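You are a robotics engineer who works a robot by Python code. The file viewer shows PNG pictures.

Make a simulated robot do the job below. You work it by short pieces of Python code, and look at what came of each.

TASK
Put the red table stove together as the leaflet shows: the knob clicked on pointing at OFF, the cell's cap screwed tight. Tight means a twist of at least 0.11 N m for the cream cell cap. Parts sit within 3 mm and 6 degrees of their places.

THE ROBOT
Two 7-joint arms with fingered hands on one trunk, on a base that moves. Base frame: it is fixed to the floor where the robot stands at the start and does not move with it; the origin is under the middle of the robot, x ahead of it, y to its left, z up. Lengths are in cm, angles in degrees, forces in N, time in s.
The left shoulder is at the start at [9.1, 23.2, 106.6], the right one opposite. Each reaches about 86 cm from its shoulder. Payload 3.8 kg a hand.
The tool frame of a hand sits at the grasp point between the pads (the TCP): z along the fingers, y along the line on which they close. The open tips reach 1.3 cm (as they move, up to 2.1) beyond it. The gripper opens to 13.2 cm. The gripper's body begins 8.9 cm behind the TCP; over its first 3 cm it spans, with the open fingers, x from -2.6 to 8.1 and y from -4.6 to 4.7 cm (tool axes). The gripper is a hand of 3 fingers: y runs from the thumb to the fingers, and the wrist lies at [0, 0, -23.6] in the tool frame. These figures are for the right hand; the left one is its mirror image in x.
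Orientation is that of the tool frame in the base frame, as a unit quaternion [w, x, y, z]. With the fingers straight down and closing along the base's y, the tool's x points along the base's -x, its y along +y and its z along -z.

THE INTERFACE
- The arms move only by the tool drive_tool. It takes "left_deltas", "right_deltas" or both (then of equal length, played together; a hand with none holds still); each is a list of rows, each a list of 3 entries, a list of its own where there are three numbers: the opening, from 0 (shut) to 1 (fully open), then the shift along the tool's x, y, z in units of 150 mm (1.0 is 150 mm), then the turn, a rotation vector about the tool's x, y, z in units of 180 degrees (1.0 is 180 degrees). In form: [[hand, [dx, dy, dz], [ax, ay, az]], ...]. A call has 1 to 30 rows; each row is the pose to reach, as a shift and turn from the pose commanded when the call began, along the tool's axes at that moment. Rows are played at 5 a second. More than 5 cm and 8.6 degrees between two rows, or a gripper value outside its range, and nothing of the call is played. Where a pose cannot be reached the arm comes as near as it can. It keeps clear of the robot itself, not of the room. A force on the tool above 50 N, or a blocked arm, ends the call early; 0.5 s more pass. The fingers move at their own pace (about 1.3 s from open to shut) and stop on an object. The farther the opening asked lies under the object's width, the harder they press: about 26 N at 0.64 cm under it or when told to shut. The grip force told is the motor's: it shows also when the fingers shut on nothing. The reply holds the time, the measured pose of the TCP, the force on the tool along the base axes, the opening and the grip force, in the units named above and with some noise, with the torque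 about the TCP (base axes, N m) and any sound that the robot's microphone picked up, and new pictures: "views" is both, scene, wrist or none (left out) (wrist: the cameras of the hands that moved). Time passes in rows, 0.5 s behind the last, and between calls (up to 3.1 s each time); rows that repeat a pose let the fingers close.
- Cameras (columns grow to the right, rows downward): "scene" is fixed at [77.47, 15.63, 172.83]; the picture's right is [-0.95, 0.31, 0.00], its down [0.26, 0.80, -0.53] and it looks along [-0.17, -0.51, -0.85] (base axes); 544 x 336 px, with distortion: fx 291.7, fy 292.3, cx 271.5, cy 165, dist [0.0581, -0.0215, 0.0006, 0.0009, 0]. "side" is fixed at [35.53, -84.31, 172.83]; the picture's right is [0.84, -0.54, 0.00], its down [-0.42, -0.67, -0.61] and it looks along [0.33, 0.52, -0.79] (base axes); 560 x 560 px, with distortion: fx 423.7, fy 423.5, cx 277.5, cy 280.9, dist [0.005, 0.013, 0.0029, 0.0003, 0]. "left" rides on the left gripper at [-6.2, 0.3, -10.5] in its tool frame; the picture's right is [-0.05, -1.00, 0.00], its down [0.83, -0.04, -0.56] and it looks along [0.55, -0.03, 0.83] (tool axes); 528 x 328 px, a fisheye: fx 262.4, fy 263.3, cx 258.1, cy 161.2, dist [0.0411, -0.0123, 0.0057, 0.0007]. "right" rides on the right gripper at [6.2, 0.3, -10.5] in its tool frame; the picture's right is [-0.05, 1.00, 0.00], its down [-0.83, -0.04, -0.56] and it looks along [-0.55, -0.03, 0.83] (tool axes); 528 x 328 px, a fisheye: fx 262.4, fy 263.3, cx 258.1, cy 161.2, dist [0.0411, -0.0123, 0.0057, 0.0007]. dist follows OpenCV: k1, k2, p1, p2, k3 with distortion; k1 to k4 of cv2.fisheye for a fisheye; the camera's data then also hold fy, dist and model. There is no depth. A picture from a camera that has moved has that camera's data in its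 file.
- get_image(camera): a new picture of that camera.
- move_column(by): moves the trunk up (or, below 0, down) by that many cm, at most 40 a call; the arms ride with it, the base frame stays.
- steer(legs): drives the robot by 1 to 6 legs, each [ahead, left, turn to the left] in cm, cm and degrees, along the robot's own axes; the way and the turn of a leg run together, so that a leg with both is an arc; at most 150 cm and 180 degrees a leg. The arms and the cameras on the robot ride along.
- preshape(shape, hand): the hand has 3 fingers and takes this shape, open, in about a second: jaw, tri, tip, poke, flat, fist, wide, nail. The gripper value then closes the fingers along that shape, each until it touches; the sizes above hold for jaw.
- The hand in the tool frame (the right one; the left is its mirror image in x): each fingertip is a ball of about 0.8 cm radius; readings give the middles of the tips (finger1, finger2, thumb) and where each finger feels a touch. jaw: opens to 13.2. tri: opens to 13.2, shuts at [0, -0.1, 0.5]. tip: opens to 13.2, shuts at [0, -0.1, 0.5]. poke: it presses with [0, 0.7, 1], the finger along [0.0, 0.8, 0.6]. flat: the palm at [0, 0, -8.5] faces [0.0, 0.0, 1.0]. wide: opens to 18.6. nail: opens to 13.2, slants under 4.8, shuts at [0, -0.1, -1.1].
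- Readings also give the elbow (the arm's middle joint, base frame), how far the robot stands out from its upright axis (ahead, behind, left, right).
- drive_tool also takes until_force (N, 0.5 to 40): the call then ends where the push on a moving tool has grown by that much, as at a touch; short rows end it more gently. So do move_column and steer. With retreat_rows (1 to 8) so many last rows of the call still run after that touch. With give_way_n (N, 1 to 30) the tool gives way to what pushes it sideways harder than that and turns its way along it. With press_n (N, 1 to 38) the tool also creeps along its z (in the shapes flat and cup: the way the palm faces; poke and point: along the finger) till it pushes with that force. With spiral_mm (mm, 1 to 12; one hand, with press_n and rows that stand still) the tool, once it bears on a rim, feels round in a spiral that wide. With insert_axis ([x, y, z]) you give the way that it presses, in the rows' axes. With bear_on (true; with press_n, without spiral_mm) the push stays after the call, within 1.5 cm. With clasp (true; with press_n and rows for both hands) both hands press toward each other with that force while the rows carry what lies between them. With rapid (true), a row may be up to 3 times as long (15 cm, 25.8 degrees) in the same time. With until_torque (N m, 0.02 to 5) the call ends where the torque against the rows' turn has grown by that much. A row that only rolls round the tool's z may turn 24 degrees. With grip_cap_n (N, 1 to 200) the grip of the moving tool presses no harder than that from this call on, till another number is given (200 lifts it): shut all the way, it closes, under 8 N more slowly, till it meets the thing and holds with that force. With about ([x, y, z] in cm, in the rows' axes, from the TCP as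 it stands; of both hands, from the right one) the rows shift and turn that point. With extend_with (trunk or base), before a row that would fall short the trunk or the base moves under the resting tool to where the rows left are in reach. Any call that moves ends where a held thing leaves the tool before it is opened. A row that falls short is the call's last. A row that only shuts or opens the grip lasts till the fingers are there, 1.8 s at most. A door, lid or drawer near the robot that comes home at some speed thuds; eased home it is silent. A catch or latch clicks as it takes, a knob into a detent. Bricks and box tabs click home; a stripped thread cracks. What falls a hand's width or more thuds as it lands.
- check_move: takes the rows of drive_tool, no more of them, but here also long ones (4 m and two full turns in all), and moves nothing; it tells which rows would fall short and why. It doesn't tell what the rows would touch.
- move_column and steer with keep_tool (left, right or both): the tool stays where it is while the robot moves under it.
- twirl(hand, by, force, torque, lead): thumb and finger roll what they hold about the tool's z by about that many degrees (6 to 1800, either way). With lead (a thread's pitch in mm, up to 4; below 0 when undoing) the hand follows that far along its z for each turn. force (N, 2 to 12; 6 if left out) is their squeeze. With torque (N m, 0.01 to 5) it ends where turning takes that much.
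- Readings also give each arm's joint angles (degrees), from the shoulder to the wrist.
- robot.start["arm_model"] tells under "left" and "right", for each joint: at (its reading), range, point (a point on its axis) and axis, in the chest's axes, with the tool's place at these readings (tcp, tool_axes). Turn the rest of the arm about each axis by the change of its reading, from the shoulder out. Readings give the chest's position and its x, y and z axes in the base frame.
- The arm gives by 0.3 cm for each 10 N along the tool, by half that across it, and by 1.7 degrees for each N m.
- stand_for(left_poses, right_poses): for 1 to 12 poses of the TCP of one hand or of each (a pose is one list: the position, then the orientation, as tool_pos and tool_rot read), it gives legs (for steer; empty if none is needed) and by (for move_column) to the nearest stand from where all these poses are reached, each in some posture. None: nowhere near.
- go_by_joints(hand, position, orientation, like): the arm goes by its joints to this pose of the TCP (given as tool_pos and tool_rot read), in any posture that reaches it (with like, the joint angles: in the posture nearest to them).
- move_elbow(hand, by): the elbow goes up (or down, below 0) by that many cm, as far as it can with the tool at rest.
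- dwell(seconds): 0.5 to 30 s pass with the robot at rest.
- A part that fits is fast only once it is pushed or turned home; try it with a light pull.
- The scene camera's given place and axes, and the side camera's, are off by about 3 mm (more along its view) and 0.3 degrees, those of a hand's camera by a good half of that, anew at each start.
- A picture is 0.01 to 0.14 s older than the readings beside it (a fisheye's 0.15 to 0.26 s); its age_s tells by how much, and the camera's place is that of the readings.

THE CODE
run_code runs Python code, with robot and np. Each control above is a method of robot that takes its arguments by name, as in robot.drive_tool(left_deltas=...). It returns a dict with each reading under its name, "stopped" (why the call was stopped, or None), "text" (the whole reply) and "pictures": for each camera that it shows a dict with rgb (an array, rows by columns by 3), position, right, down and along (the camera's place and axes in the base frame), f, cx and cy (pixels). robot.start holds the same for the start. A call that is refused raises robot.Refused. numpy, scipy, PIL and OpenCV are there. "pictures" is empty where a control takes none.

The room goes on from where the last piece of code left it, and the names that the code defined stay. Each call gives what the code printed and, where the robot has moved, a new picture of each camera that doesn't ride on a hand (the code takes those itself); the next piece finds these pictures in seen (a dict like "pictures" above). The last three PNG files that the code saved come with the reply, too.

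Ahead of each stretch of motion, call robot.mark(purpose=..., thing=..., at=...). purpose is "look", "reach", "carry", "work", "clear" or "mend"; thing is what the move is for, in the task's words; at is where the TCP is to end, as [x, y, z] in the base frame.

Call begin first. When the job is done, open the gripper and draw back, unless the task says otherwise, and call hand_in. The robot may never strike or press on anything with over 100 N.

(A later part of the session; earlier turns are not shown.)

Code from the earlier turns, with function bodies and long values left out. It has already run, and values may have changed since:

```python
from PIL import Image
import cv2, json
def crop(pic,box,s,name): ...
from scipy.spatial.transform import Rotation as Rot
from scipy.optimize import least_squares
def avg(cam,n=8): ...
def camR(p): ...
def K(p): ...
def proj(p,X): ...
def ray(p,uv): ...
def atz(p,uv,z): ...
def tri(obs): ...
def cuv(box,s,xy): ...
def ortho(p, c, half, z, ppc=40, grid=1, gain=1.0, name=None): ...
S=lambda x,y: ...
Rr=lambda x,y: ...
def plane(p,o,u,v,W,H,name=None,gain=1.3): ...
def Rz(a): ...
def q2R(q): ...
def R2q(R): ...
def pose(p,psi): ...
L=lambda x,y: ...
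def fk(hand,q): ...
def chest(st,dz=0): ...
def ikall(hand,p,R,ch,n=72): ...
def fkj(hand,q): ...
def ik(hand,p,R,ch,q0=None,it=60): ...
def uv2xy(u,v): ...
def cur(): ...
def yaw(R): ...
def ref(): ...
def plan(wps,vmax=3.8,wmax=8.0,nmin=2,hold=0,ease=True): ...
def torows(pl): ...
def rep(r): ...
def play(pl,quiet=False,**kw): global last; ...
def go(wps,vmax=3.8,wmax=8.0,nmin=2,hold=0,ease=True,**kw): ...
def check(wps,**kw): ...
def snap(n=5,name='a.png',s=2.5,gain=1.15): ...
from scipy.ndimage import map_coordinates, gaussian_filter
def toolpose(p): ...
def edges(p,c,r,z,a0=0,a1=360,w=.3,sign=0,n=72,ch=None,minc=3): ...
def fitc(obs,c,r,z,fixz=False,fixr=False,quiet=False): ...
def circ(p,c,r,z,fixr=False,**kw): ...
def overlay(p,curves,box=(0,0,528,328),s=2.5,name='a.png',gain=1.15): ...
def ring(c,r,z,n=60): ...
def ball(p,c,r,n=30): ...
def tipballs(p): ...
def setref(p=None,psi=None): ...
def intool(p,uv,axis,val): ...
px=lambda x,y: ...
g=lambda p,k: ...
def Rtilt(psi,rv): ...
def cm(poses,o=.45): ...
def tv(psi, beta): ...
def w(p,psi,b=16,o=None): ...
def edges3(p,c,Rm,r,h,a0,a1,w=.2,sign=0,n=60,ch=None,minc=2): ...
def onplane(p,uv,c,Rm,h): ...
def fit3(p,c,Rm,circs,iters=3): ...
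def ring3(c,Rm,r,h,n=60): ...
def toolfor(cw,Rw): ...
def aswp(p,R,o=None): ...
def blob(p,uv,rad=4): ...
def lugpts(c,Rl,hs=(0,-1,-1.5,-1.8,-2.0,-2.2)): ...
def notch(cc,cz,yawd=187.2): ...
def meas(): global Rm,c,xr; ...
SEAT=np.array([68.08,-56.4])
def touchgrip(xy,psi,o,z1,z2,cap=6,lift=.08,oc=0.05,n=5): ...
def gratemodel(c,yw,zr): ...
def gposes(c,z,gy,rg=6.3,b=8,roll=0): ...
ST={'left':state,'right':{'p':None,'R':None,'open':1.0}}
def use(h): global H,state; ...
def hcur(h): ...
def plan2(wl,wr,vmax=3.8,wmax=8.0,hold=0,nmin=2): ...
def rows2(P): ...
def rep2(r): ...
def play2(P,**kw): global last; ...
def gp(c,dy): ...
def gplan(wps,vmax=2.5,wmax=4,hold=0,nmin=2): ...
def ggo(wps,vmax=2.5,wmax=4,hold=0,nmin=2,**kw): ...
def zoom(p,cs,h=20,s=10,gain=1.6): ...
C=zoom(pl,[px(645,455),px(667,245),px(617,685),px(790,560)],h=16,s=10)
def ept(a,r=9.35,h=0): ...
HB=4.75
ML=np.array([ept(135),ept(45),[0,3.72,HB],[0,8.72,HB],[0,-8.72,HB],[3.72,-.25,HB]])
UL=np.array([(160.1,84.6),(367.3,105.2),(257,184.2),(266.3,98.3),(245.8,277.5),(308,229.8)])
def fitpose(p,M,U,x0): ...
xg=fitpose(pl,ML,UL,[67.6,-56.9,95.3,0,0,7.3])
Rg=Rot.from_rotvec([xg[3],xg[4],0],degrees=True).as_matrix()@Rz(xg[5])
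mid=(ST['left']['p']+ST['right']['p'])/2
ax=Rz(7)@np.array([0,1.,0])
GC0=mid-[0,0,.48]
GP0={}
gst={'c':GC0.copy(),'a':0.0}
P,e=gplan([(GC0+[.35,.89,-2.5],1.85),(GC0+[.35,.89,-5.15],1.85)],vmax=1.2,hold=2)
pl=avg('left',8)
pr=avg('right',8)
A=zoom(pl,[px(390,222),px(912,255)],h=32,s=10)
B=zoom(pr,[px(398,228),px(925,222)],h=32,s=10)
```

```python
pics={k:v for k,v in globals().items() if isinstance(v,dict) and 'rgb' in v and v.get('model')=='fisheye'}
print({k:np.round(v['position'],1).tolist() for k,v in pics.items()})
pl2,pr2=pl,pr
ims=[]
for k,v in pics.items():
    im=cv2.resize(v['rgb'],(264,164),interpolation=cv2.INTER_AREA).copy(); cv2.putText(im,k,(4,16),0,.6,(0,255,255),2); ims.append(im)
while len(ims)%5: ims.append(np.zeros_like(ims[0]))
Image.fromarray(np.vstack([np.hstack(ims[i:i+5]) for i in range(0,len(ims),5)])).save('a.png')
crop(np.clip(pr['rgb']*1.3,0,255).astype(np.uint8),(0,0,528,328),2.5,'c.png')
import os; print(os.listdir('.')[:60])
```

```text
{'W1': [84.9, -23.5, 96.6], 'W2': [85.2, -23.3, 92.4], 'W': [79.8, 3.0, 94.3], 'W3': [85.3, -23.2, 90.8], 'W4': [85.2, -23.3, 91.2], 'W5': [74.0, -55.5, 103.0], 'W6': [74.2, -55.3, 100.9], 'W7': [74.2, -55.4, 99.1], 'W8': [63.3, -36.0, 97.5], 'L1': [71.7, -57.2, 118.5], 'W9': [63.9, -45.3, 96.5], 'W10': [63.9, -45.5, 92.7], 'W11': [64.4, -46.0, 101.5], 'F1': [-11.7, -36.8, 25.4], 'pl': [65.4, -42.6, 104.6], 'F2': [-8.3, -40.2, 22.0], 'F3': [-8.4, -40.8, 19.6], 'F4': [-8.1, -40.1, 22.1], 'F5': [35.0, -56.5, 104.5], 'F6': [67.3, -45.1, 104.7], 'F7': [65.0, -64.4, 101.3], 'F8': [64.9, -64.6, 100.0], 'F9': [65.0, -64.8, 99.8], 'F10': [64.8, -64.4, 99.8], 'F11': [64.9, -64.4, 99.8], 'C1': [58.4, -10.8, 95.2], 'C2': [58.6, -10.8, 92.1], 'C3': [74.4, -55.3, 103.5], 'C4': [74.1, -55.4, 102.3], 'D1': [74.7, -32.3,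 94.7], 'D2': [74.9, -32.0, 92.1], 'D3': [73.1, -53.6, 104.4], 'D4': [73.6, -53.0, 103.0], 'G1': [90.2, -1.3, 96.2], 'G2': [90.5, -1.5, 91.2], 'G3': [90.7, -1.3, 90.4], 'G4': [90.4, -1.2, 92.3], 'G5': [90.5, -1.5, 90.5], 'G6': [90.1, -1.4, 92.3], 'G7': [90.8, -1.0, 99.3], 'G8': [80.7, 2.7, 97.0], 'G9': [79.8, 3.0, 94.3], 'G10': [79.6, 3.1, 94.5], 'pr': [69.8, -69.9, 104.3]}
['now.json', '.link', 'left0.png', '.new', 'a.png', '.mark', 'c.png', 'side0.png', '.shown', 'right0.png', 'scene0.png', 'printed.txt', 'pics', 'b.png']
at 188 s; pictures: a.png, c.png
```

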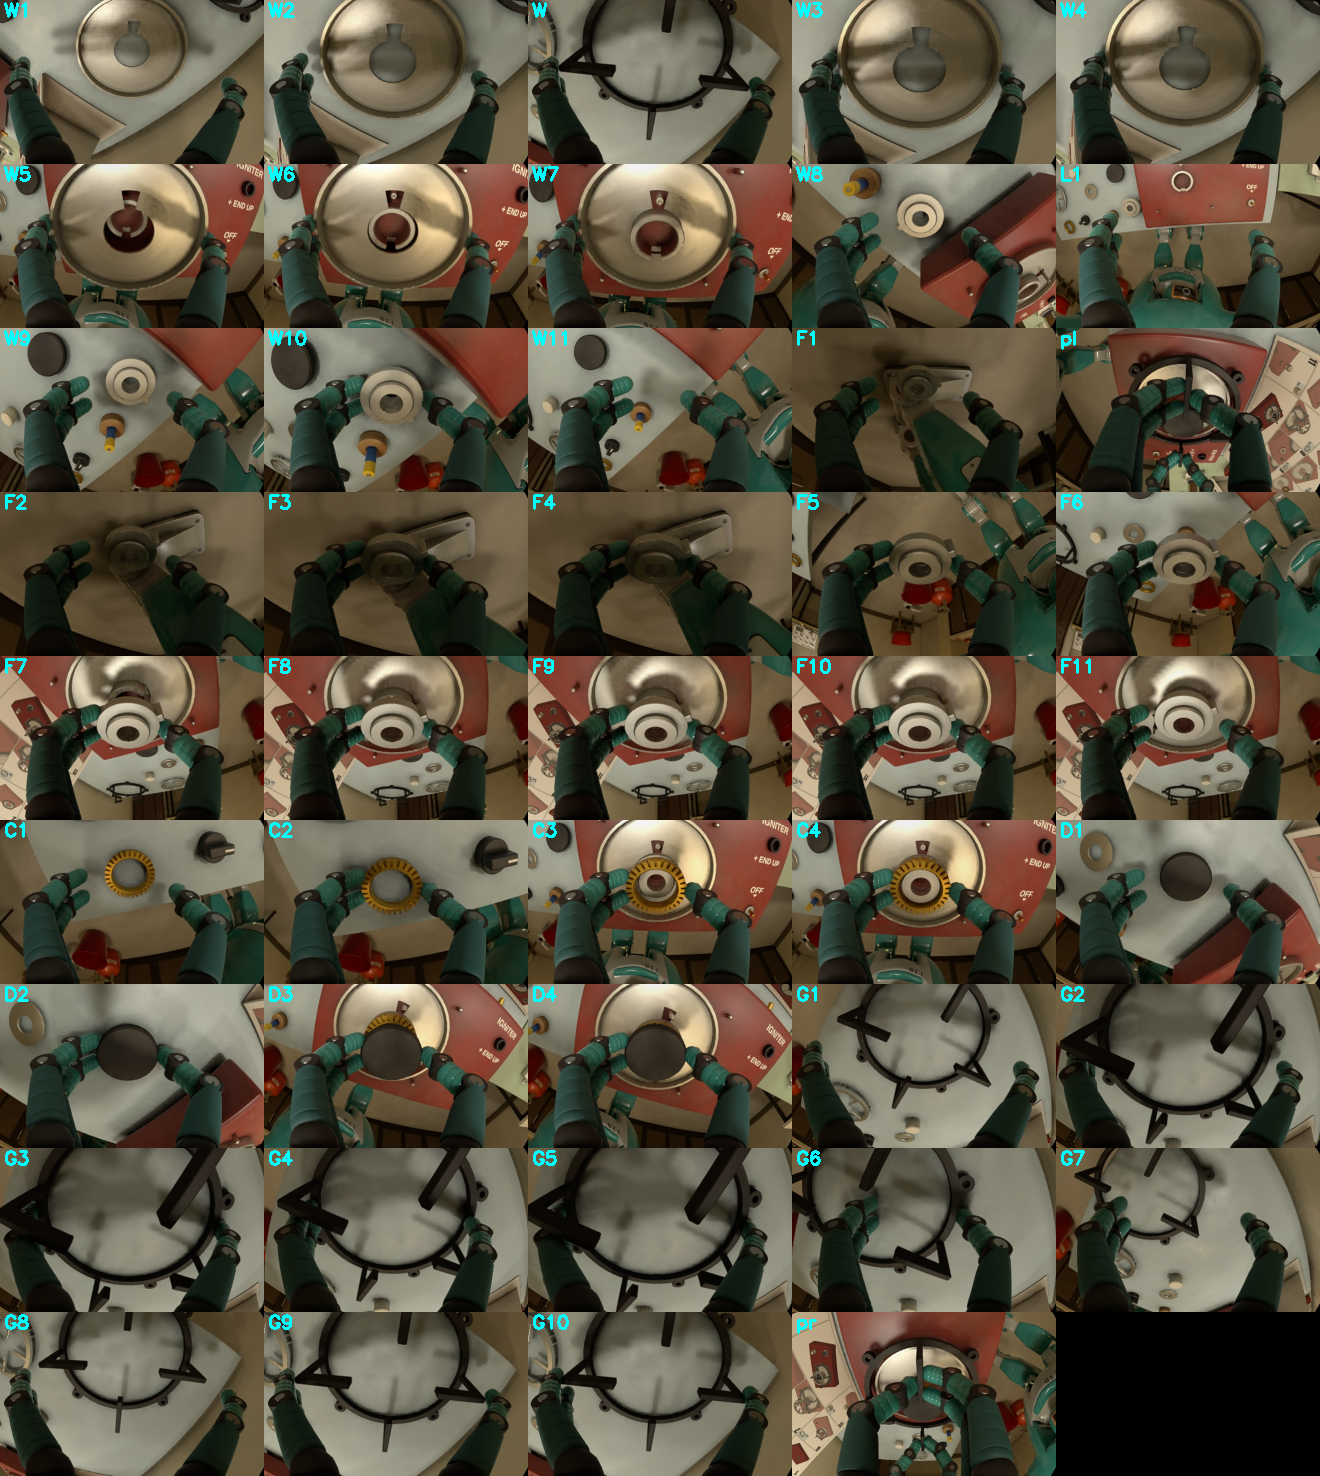

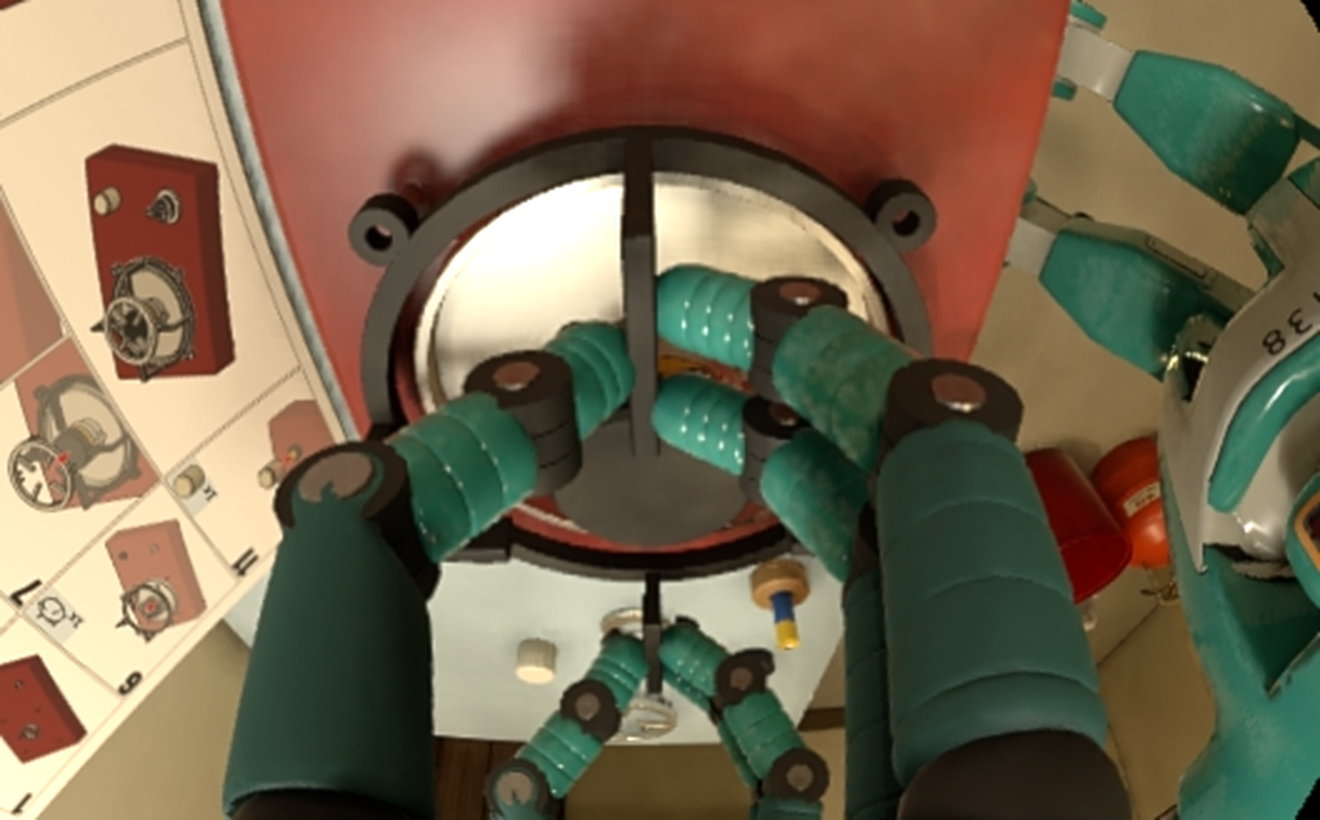

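```python
fs=sorted(os.listdir('pics')); print(len(fs)); print(fs[-50:])
```

```text
1606
['952_right.json', '952_right.png', '953_right.json', '953_right.png', '954_right.json', '954_right.png', '955_right.json', '955_right.png', '956_right.json', '956_right.png', '957_right.json', '957_right.png', '958_right.json', '958_right.png', '960_left.json', '960_left.png', '961_left.json', '961_left.png', '962_left.json', '962_left.png', '963_left.json', '963_left.png', '964_left.json', '964_left.png', '965_left.json', '965_left.png', '966_left.json', '966_left.png', '967_left.json', '967_left.png', '968_right.json', '968_right.png', '969_right.json', '969_right.png', '970_right.json', '970_right.png', '971_right.json', '971_right.png', '972_right.json', '972_right.png', '973_right.json', '973_right.png', '974_right.json', '974_right.png', '975_right.json', '975_right.png', '976_scene.json', '976_scene.png', '976_side.json', '976_side.png']
at 188 s; pictures: none, as the robot has not moved
```

```python
import json
def loadp(ns,cam,tmpl):
    js=[json.load(open(f'pics/{n}_{cam}.json')) for n in ns]
    p=dict(tmpl); p['rgb']=np.mean([np.array(Image.open(f'pics/{n}_{cam}.png').convert('RGB'),float) for n in ns],0).round().astype(np.uint8)
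    return p,js
print([f for f in fs if f.endswith('png') and f[:2] in('94','95') and len(f.split('_')[0])==3])
pl1,js=loadp(range(943,951),'left',pl); print(js[0])
pr1,jr=loadp(range(951,959),'right',pr)
for p,j in((pl1,js),(pr1,jr)):
    for k in('position','right','down','along'): p[k]=np.mean([q[k] for q in j],0)
a=ortho(pl1,(68,-56),(15,16),87.65,ppc=20,grid=0,gain=1.3); b=ortho(pl2,(68,-56),(15,16),87.65,ppc=20,grid=0,gain=1.3)
c=ortho(pr1,(68,-56),(15,16),87.65,ppc=20,grid=0,gain=1.3); d=ortho(pr2,(68,-56),(15,16),87.65,ppc=20,grid=0,gain=1.3)
Image.fromarray(np.vstack([np.hstack([a,b]),np.hstack([c,d])])).save('a.png')
```

```text
['940_right.png', '941_right.png', '942_scene.png', '942_side.png', '943_left.png', '944_left.png', '945_left.png', '946_left.png', '947_left.png', '948_left.png', '949_left.png', '950_left.png', '951_right.png', '952_right.png', '953_right.png', '954_right.png', '955_right.png', '956_right.png', '957_right.png', '958_right.png']
{'position': [65.56, -43.22, 109.86], 'right': [0.9832, 0.182, -0.0083], 'down': [0.1416, -0.7346, 0.6635], 'along': [0.1147, -0.6536, -0.7481], 'f': 262.4, 'cx': 258.1, 'cy': 161.2, 'fy': 263.3, 'dist': [0.0411, -0.0123, 0.0057, 0.0007], 'model': 'fisheye', 'age_s': 0.247}
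at 188 s; pictures: a.png
```

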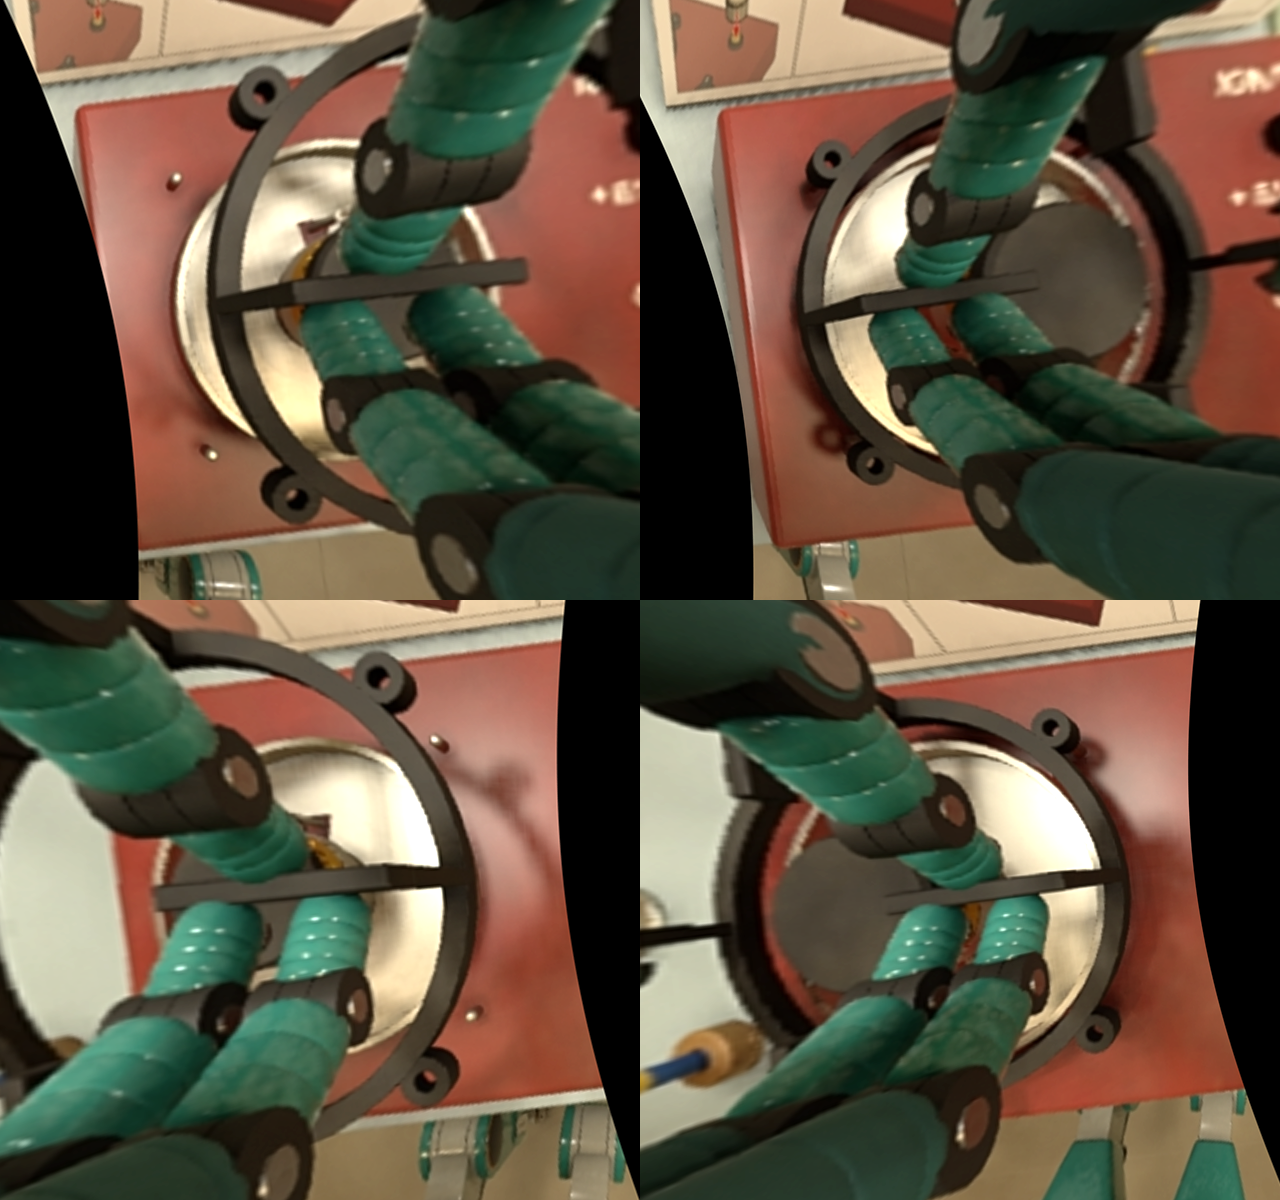

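```python
SY=7.35; S0=np.array([68.1,-56.3,0]); RS=Rz(SY)
tow=lambda u,v,z:S0+RS@np.array([u,v,z]); tos=lambda X:(np.array(X)-S0)@RS
def lineedge(p,axis,val,ts,sign,ch=(1,-1,0),w=.5,z=87.65):
    g_=gaussian_filter(p['rgb'].astype(float)@np.array(ch,float),.6); out=[]
    for t in ts:
        s=np.linspace(val-w,val+w,101); X=np.array([tow(a,t,z) if axis=='u' else tow(t,a,z) for a in s]); uv=proj(p,X)
        if uv.min()<1 or uv[:,0].max()>526 or uv[:,1].max()>326: continue
        d=np.gradient(map_coordinates(g_,[uv[:,1],uv[:,0]],order=3,prefilter=False))*sign; i=np.argmax(d)
        if 0<i<100: out.append((t,s[i]))
    o=np.array(out); k=np.polyfit(o[:,0],o[:,1],1); return np.median(o[:,1]).round(3),np.degrees(k[0]).round(2),np.std(o[:,1]-np.polyval(k,o[:,0])).round(3),len(o)
print('pins',[tos(atz(p,t,88.7)).round(2) for p,t in((pl1,(184.1,44.8)),(pl1,(344,54.3)),(pr1,(182.3,66.6)),(pr1,(338.5,64)))])
for nm,p in(('l1',pl1),('l2',pl2)):
    print(nm,'front',lineedge(p,'u',-11.1,np.linspace(4,9,20),1,ch=(1,-1,0)),'back',lineedge(p,'u',11.0,np.linspace(7.5,10.5,20),-1),'left',lineedge(p,'v',11.3,np.linspace(-4,9,30),-1,ch=(1,0,0)))
for nm,p in(('r1',pr1),('r2',pr2)):
    print(nm,'front',lineedge(p,'u',-11.1,np.linspace(-12,-7,20),1),'back',lineedge(p,'u',11.0,np.linspace(-12,-7,20),-1))
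for nm,p,a0,a1 in(('l1',pl1,65,125),('l2',pl2,0,0),('r1',pr1,0,0),('r2',pr2,0,0)): pass
print('eyes',[tos(atz(p,t,90.3)).round(2) for p,t in((pl2,(156.8,86.5)),(pl2,(364.3,102)),(pr2,(150.9,94.5)),(pr2,(361.9,88.6)))])
def so(p,uc,vc,hu,hv,z,ppc=60,gain=1.4):
    us=uc+hu-(np.arange(int(2*hu*ppc))+.5)/ppc; vs=vc+hv-(np.arange(int(2*hv*ppc))+.5)/ppc
    U,V=np.meshgrid(us,vs,indexing='ij'); X=S0+np.stack([U,V,np.full_like(U,z)],-1)@RS.T; uv=proj(p,X).astype(np.float32)
    return np.clip(cv2.remap(p['rgb'],uv[...,0],uv[...,1],cv2.INTER_CUBIC)*gain,0,255).astype(np.uint8)
Image.fromarray(np.hstack([so(p,0,v,12,3.5,88.9,45,1.0) for p,v in((pl1,8.5),(pl2,8.5),(pr1,-7),(pr2,-7))])).save('a.png')
Image.fromarray(np.vstack([zoom(pl2,[px(648,455),px(667,245),px(620,685),px(790,560)],h=16,s=10),zoom(pr2,[px(645,452),px(637,237),px(655,690),px(505,550)],h=16,s=10)])).save('b.png')
```

```text
pins [array([-6.79,  6.94, 88.7 ]), array([ 6.56,  6.95, 88.7 ]), array([ 6.74, -6.81, 88.7 ]), array([-6.54, -6.82, 88.7 ])]
code102:10: RankWarning: Polyfit may be poorly conditioned
  o=np.array(out); k=np.polyfit(o[:,0],o[:,1],1); return np.median(o[:,1]).round(3),np.degrees(k[0]).round(2),np.std(o[:,1]-np.polyval(k,o[:,0])).round(3),len(o)
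l1 front (np.float64(-11.37), np.float64(0.29), np.float64(0.008), 20) back (np.float64(11.13), np.float64(0.06), np.float64(0.006), 20) left (np.float64(11.02), np.float64(35.08), np.float64(0.0), 1)
l2 front (np.float64(-11.28), np.float64(0.64), np.float64(0.009), 20) back (np.float64(10.98), np.float64(-0.14), np.float64(0.005), 20) left (np.float64(10.87), np.float64(-0.13), np.float64(0.006), 25)
r1 front (np.float64(-11.15), np.float64(0.12), np.float64(0.008), 20) back (np.float64(11.27), np.float64(0.02), np.float64(0.006), 20)
r2 front (np.float64(-11.23), np.float64(0.18), np.float64(0.01), 20) back (np.float64(11.03), np.float64(0.09), np.float64(0.006), 20)
eyes [array([-6.66,  6.92, 90.3 ]), array([ 6.36,  7.05, 90.3 ]), array([ 6.63, -6.65, 90.3 ]), array([-6.36, -6.83, 90.3 ])]
at 188 s; pictures: a.png, b.png
```

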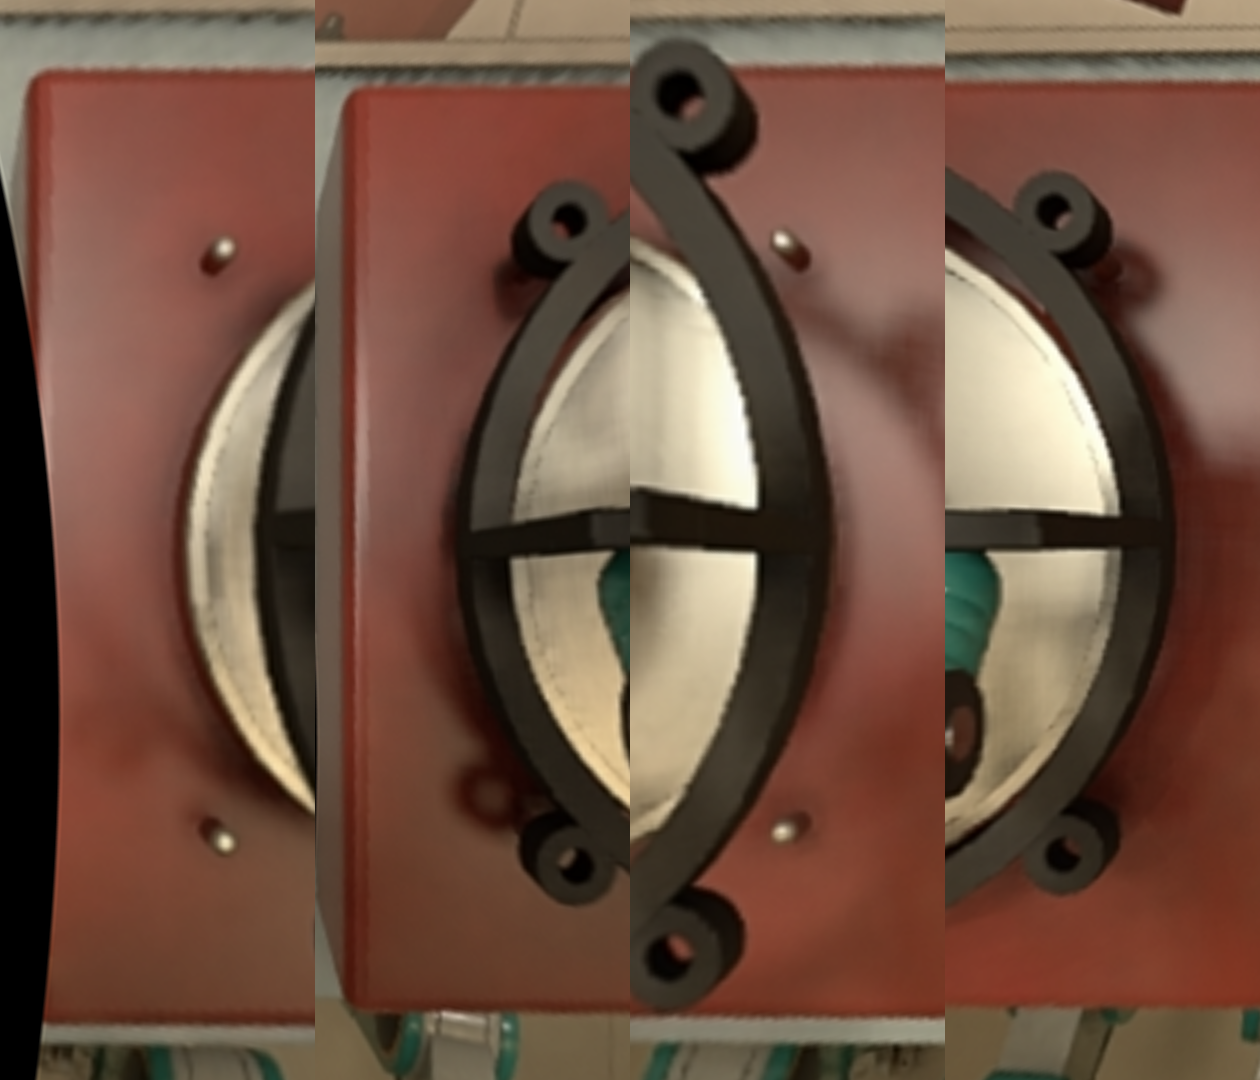

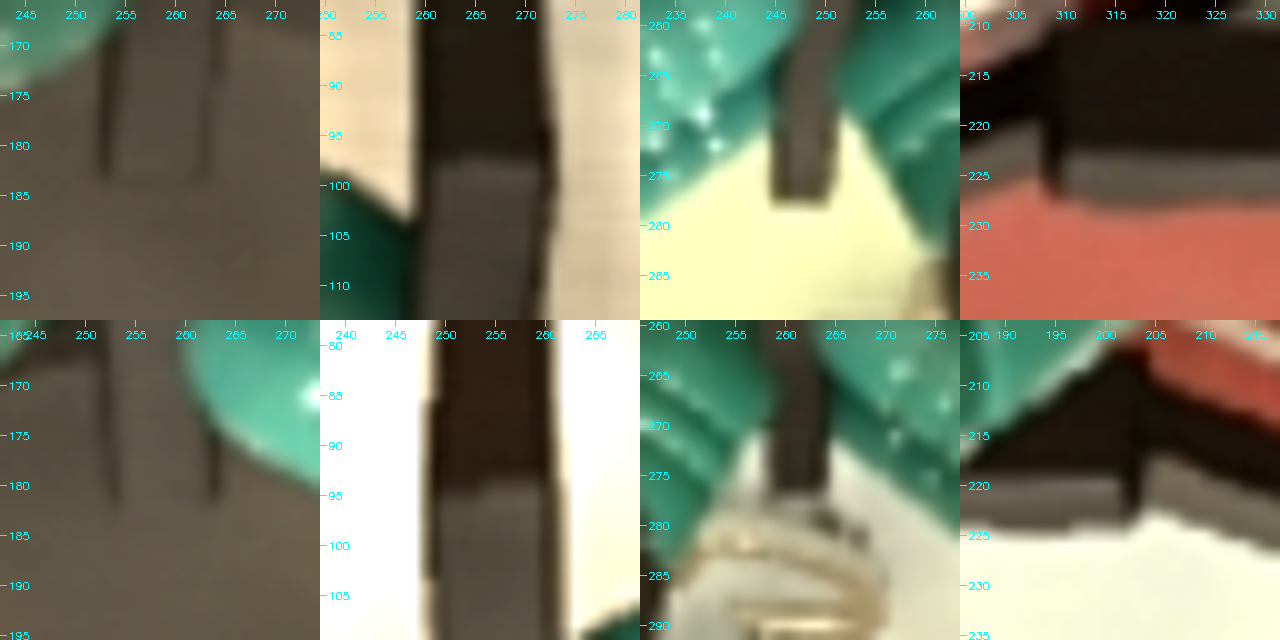

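```python
def polar(p,c,z,a0,a1,r0,r1):
    A_,R_=np.meshgrid(np.radians(np.linspace(a0,a1,600)),np.linspace(r1,r0,200))
    uv=proj(p,np.stack([c[0]+R_*np.cos(A_),c[1]+R_*np.sin(A_),np.full_like(A_,z)],-1)).astype(np.float32)
    im=cv2.remap(p['rgb'],uv[...,0],uv[...,1],cv2.INTER_CUBIC).copy()
    for r_ in np.arange(r0,r1,.25):
        y=int((r1-r_)/(r1-r0)*199); cv2.line(im,(0,y),(12,y),(0,255,255),1); cv2.line(im,(588,y),(600,y),(0,255,255),1); cv2.putText(im,'%.2f'%r_,(14,y+4),0,.35,(0,255,255),1)
    return im
rows_=[]
for (p,c,a0) in((pl1,tow(-.115,.945-.665,0),97.35),(pl2,tow(-.145,.24,0),97.35),(pr1,tow(.10,-.175,0),277.35),(pr2,tow(-.06,-.1,0),277.35)):
    rows_.append(np.hstack([polar(p,c,88.9,a0-90,a0+90,6,8.5),polar(p,c,88.9,a0+130,a0+230,6,8.5)]))
Image.fromarray(np.vstack(rows_)).save('a.png')
```

```text
at 188 s; pictures: a.png
```

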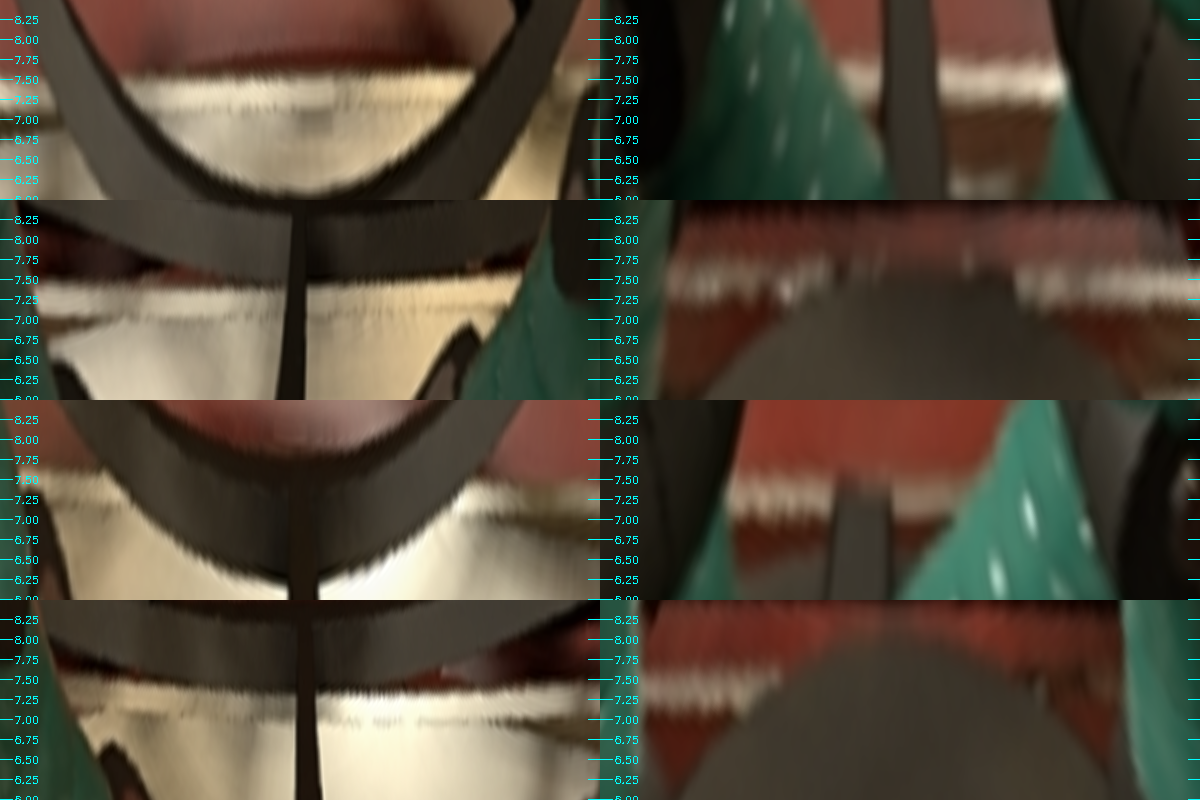

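```python
c1=gst['c']+RS@np.array([-.10,-.04,0]); a1=gst['a']-.82
P,e=gplan([(c1,a1)],nmin=2,hold=1)
for h in P:
    for dz in np.arange(.1,1.51,.1): P[h].append(gp(c1-[0,0,dz],a1)[h]+(0.0,))
r=play2(P,until_force=3.0)
pl=avg('left',8); pr=avg('right',8)
A=zoom(pl,[px(390,222),px(912,255)],h=32,s=10)
B=zoom(pr,[px(398,228),px(925,222)],h=32,s=10)
Image.fromarray(np.vstack([A,B])).save('a.png')
```

```text
left t 191.9 pos [ 66.99 -49.87  93.39] psi 98.9 tilt [-7.7 -0.9] F [0.4, 1.1, -2.4] T [-0.01, 0.02, 0.0] w 0.33 grip 8.1
   tips [[-1.19, 0.67, 0.49], [1.19, 0.67, 0.52], [0.03, -1.16, 0.4]] q [126.9, 61.1, -75.4, 109.1, -72.3, 84.9, 85.9]
right t 191.9 pos [ 68.76 -62.36  93.44] psi 99.1 tilt [8.4 1. ] F [1.1, -0.3, -0.8] T [-0.04, 0.01, 0.01] w 0.2 grip 7.5
   tips [[1.22, 0.84, 0.51], [-1.21, 0.87, 0.5], [0.02, -0.94, 0.41]] q [133.9, 59.4, -86.1, 102.9, -66.4, 79.4, 61.7]
stopped None base [20.46, -56.68, 0.1] chest [24.95, -56.6, 104.91]
   | left_touch: [[-1.11, 0.15, 0.51], [1.21, 0.09, 0.43], [0.0, -0.53, 0.4]]
   | right_touch: [[1.2, 0.27, 0.49], [-1.14, 0.36, 0.49], [-0.02, -0.28, 0.42]]
   | left joints allow a turn about the tool's z of: [260.0, -90.0]
   | right joints allow a turn about the tool's z of: [130.0, -240.0]
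   | stops so far: 1
at 192 s; pictures: scene, side, a.png
```

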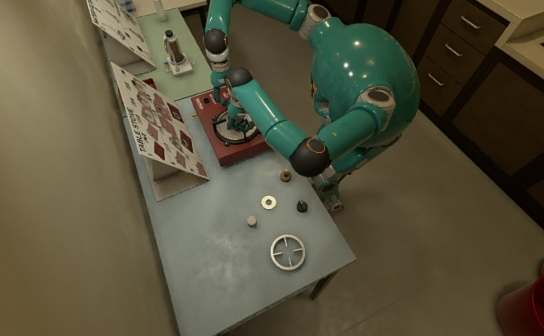

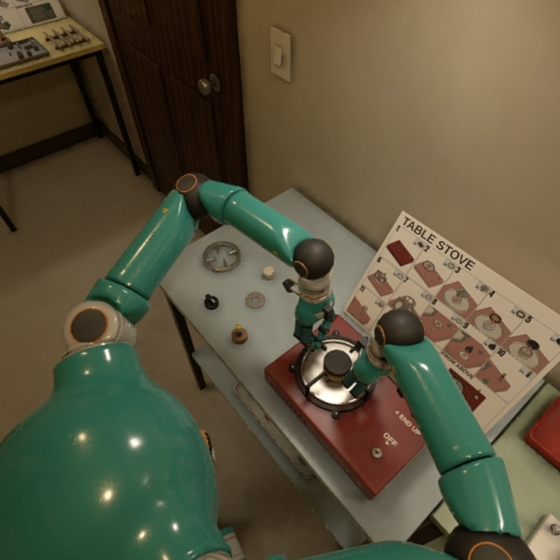

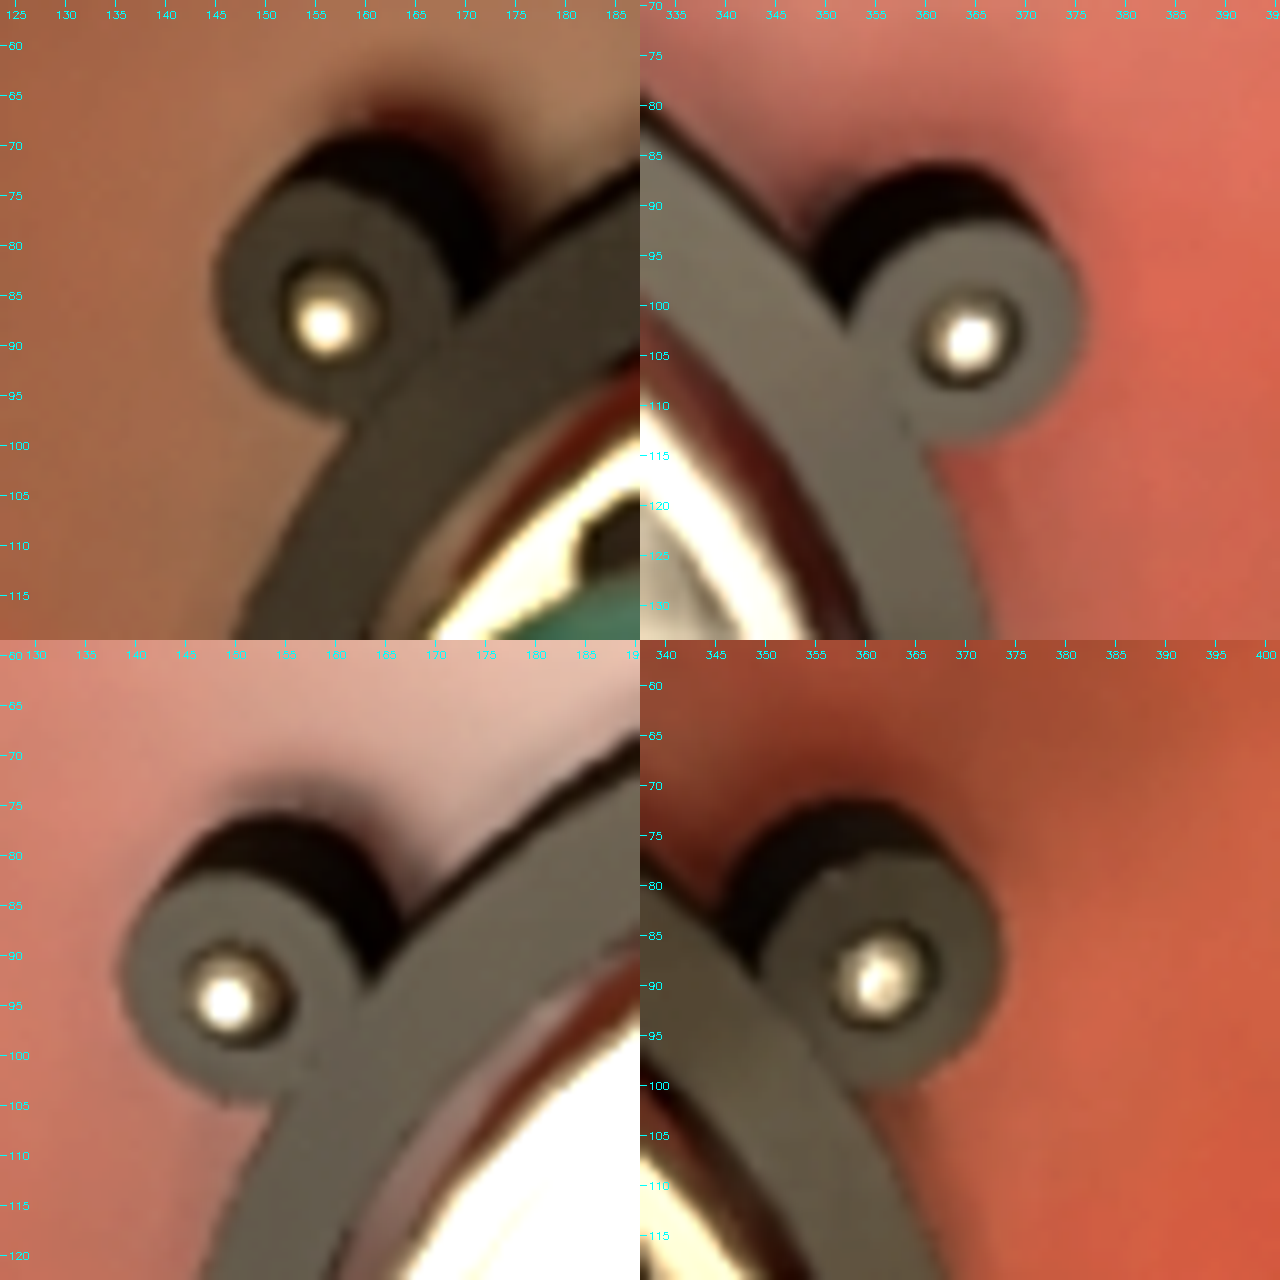

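```python
gst['c']=c1-[0,0,1.5]; gst['a']=a1
P={h:[gp(gst['c']-[0,0,dz],a1)[h]+(0.0,) for dz in (.08,.16,.24,.32,.40)] for h in GP0}
r=play2(P,until_force=3.5)
pl=avg('left',8); pr=avg('right',8)
A=zoom(pl,[px(390,222),px(912,255)],h=32,s=10)
B=zoom(pr,[px(398,228),px(925,222)],h=32,s=10)
Image.fromarray(np.vstack([A,B])).save('a.png')
# leaflet views for step 7
def upz(p,box,s,rot):
    return np.array(Image.fromarray(p['rgb']).crop(box).resize((int((box[2]-box[0])*s),int((box[3]-box[1])*s)),Image.BICUBIC).rotate(rot,expand=True))
Image.fromarray(np.hstack([upz(pl1,(375,85,505,185),7,90),upz(pr1,(20,60,150,160),7,-90)])).save('b.png')
```

```text
left t 193.3 pos [ 67.07 -50.01  93.31] psi 98.9 tilt [-7.7 -0.9] F [-0.7, -0.2, -1.2] T [0.03, 0.01, 0.0] w 0.33 grip 7.8
   tips [[-1.19, 0.67, 0.49], [1.16, 0.63, 0.41], [0.03, -1.16, 0.4]] q [126.8, 61.0, -75.4, 109.0, -72.4, 84.9, 85.8]
right t 193.3 pos [ 68.75 -62.36  93.43] psi 99.1 tilt [8.4 1. ] F [0.5, 0.2, -1.8] T [-0.01, -0.01, -0.02] w 0.21 grip 8.5
   tips [[1.22, 0.84, 0.51], [-1.26, 0.78, 0.5], [0.06, -1.03, 0.31]] q [133.9, 59.4, -86.1, 102.8, -66.4, 79.4, 61.7]
stopped stopped in row 5 (left hand): the force on the tool changed by as much as was asked; the commanded pose now lies on the row's line, as far along as the tool got base [20.46, -56.68, 0.1] chest [24.93, -56.6, 104.9]
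   | left_touch: [[-1.06, 0.12, 0.58], [1.16, 0.09, 0.4], [-0.03, -0.41, 0.41]]
   | right_touch: [[1.17, 0.35, 0.49], [-1.09, 0.32, 0.48], [-0.03, -0.33, 0.42]]
   | left joints allow a turn about the tool's z of: [260.0, -90.0]
   | right joints allow a turn about the tool's z of: [130.0, -240.0]
   | stops so far: 1
   | stopped in row 5 (left hand): the force on the tool changed by as much as was asked; the commanded pose now lies on the row's line, as far along as the tool got
at 193 s; pictures: scene, side, a.png, b.png
```

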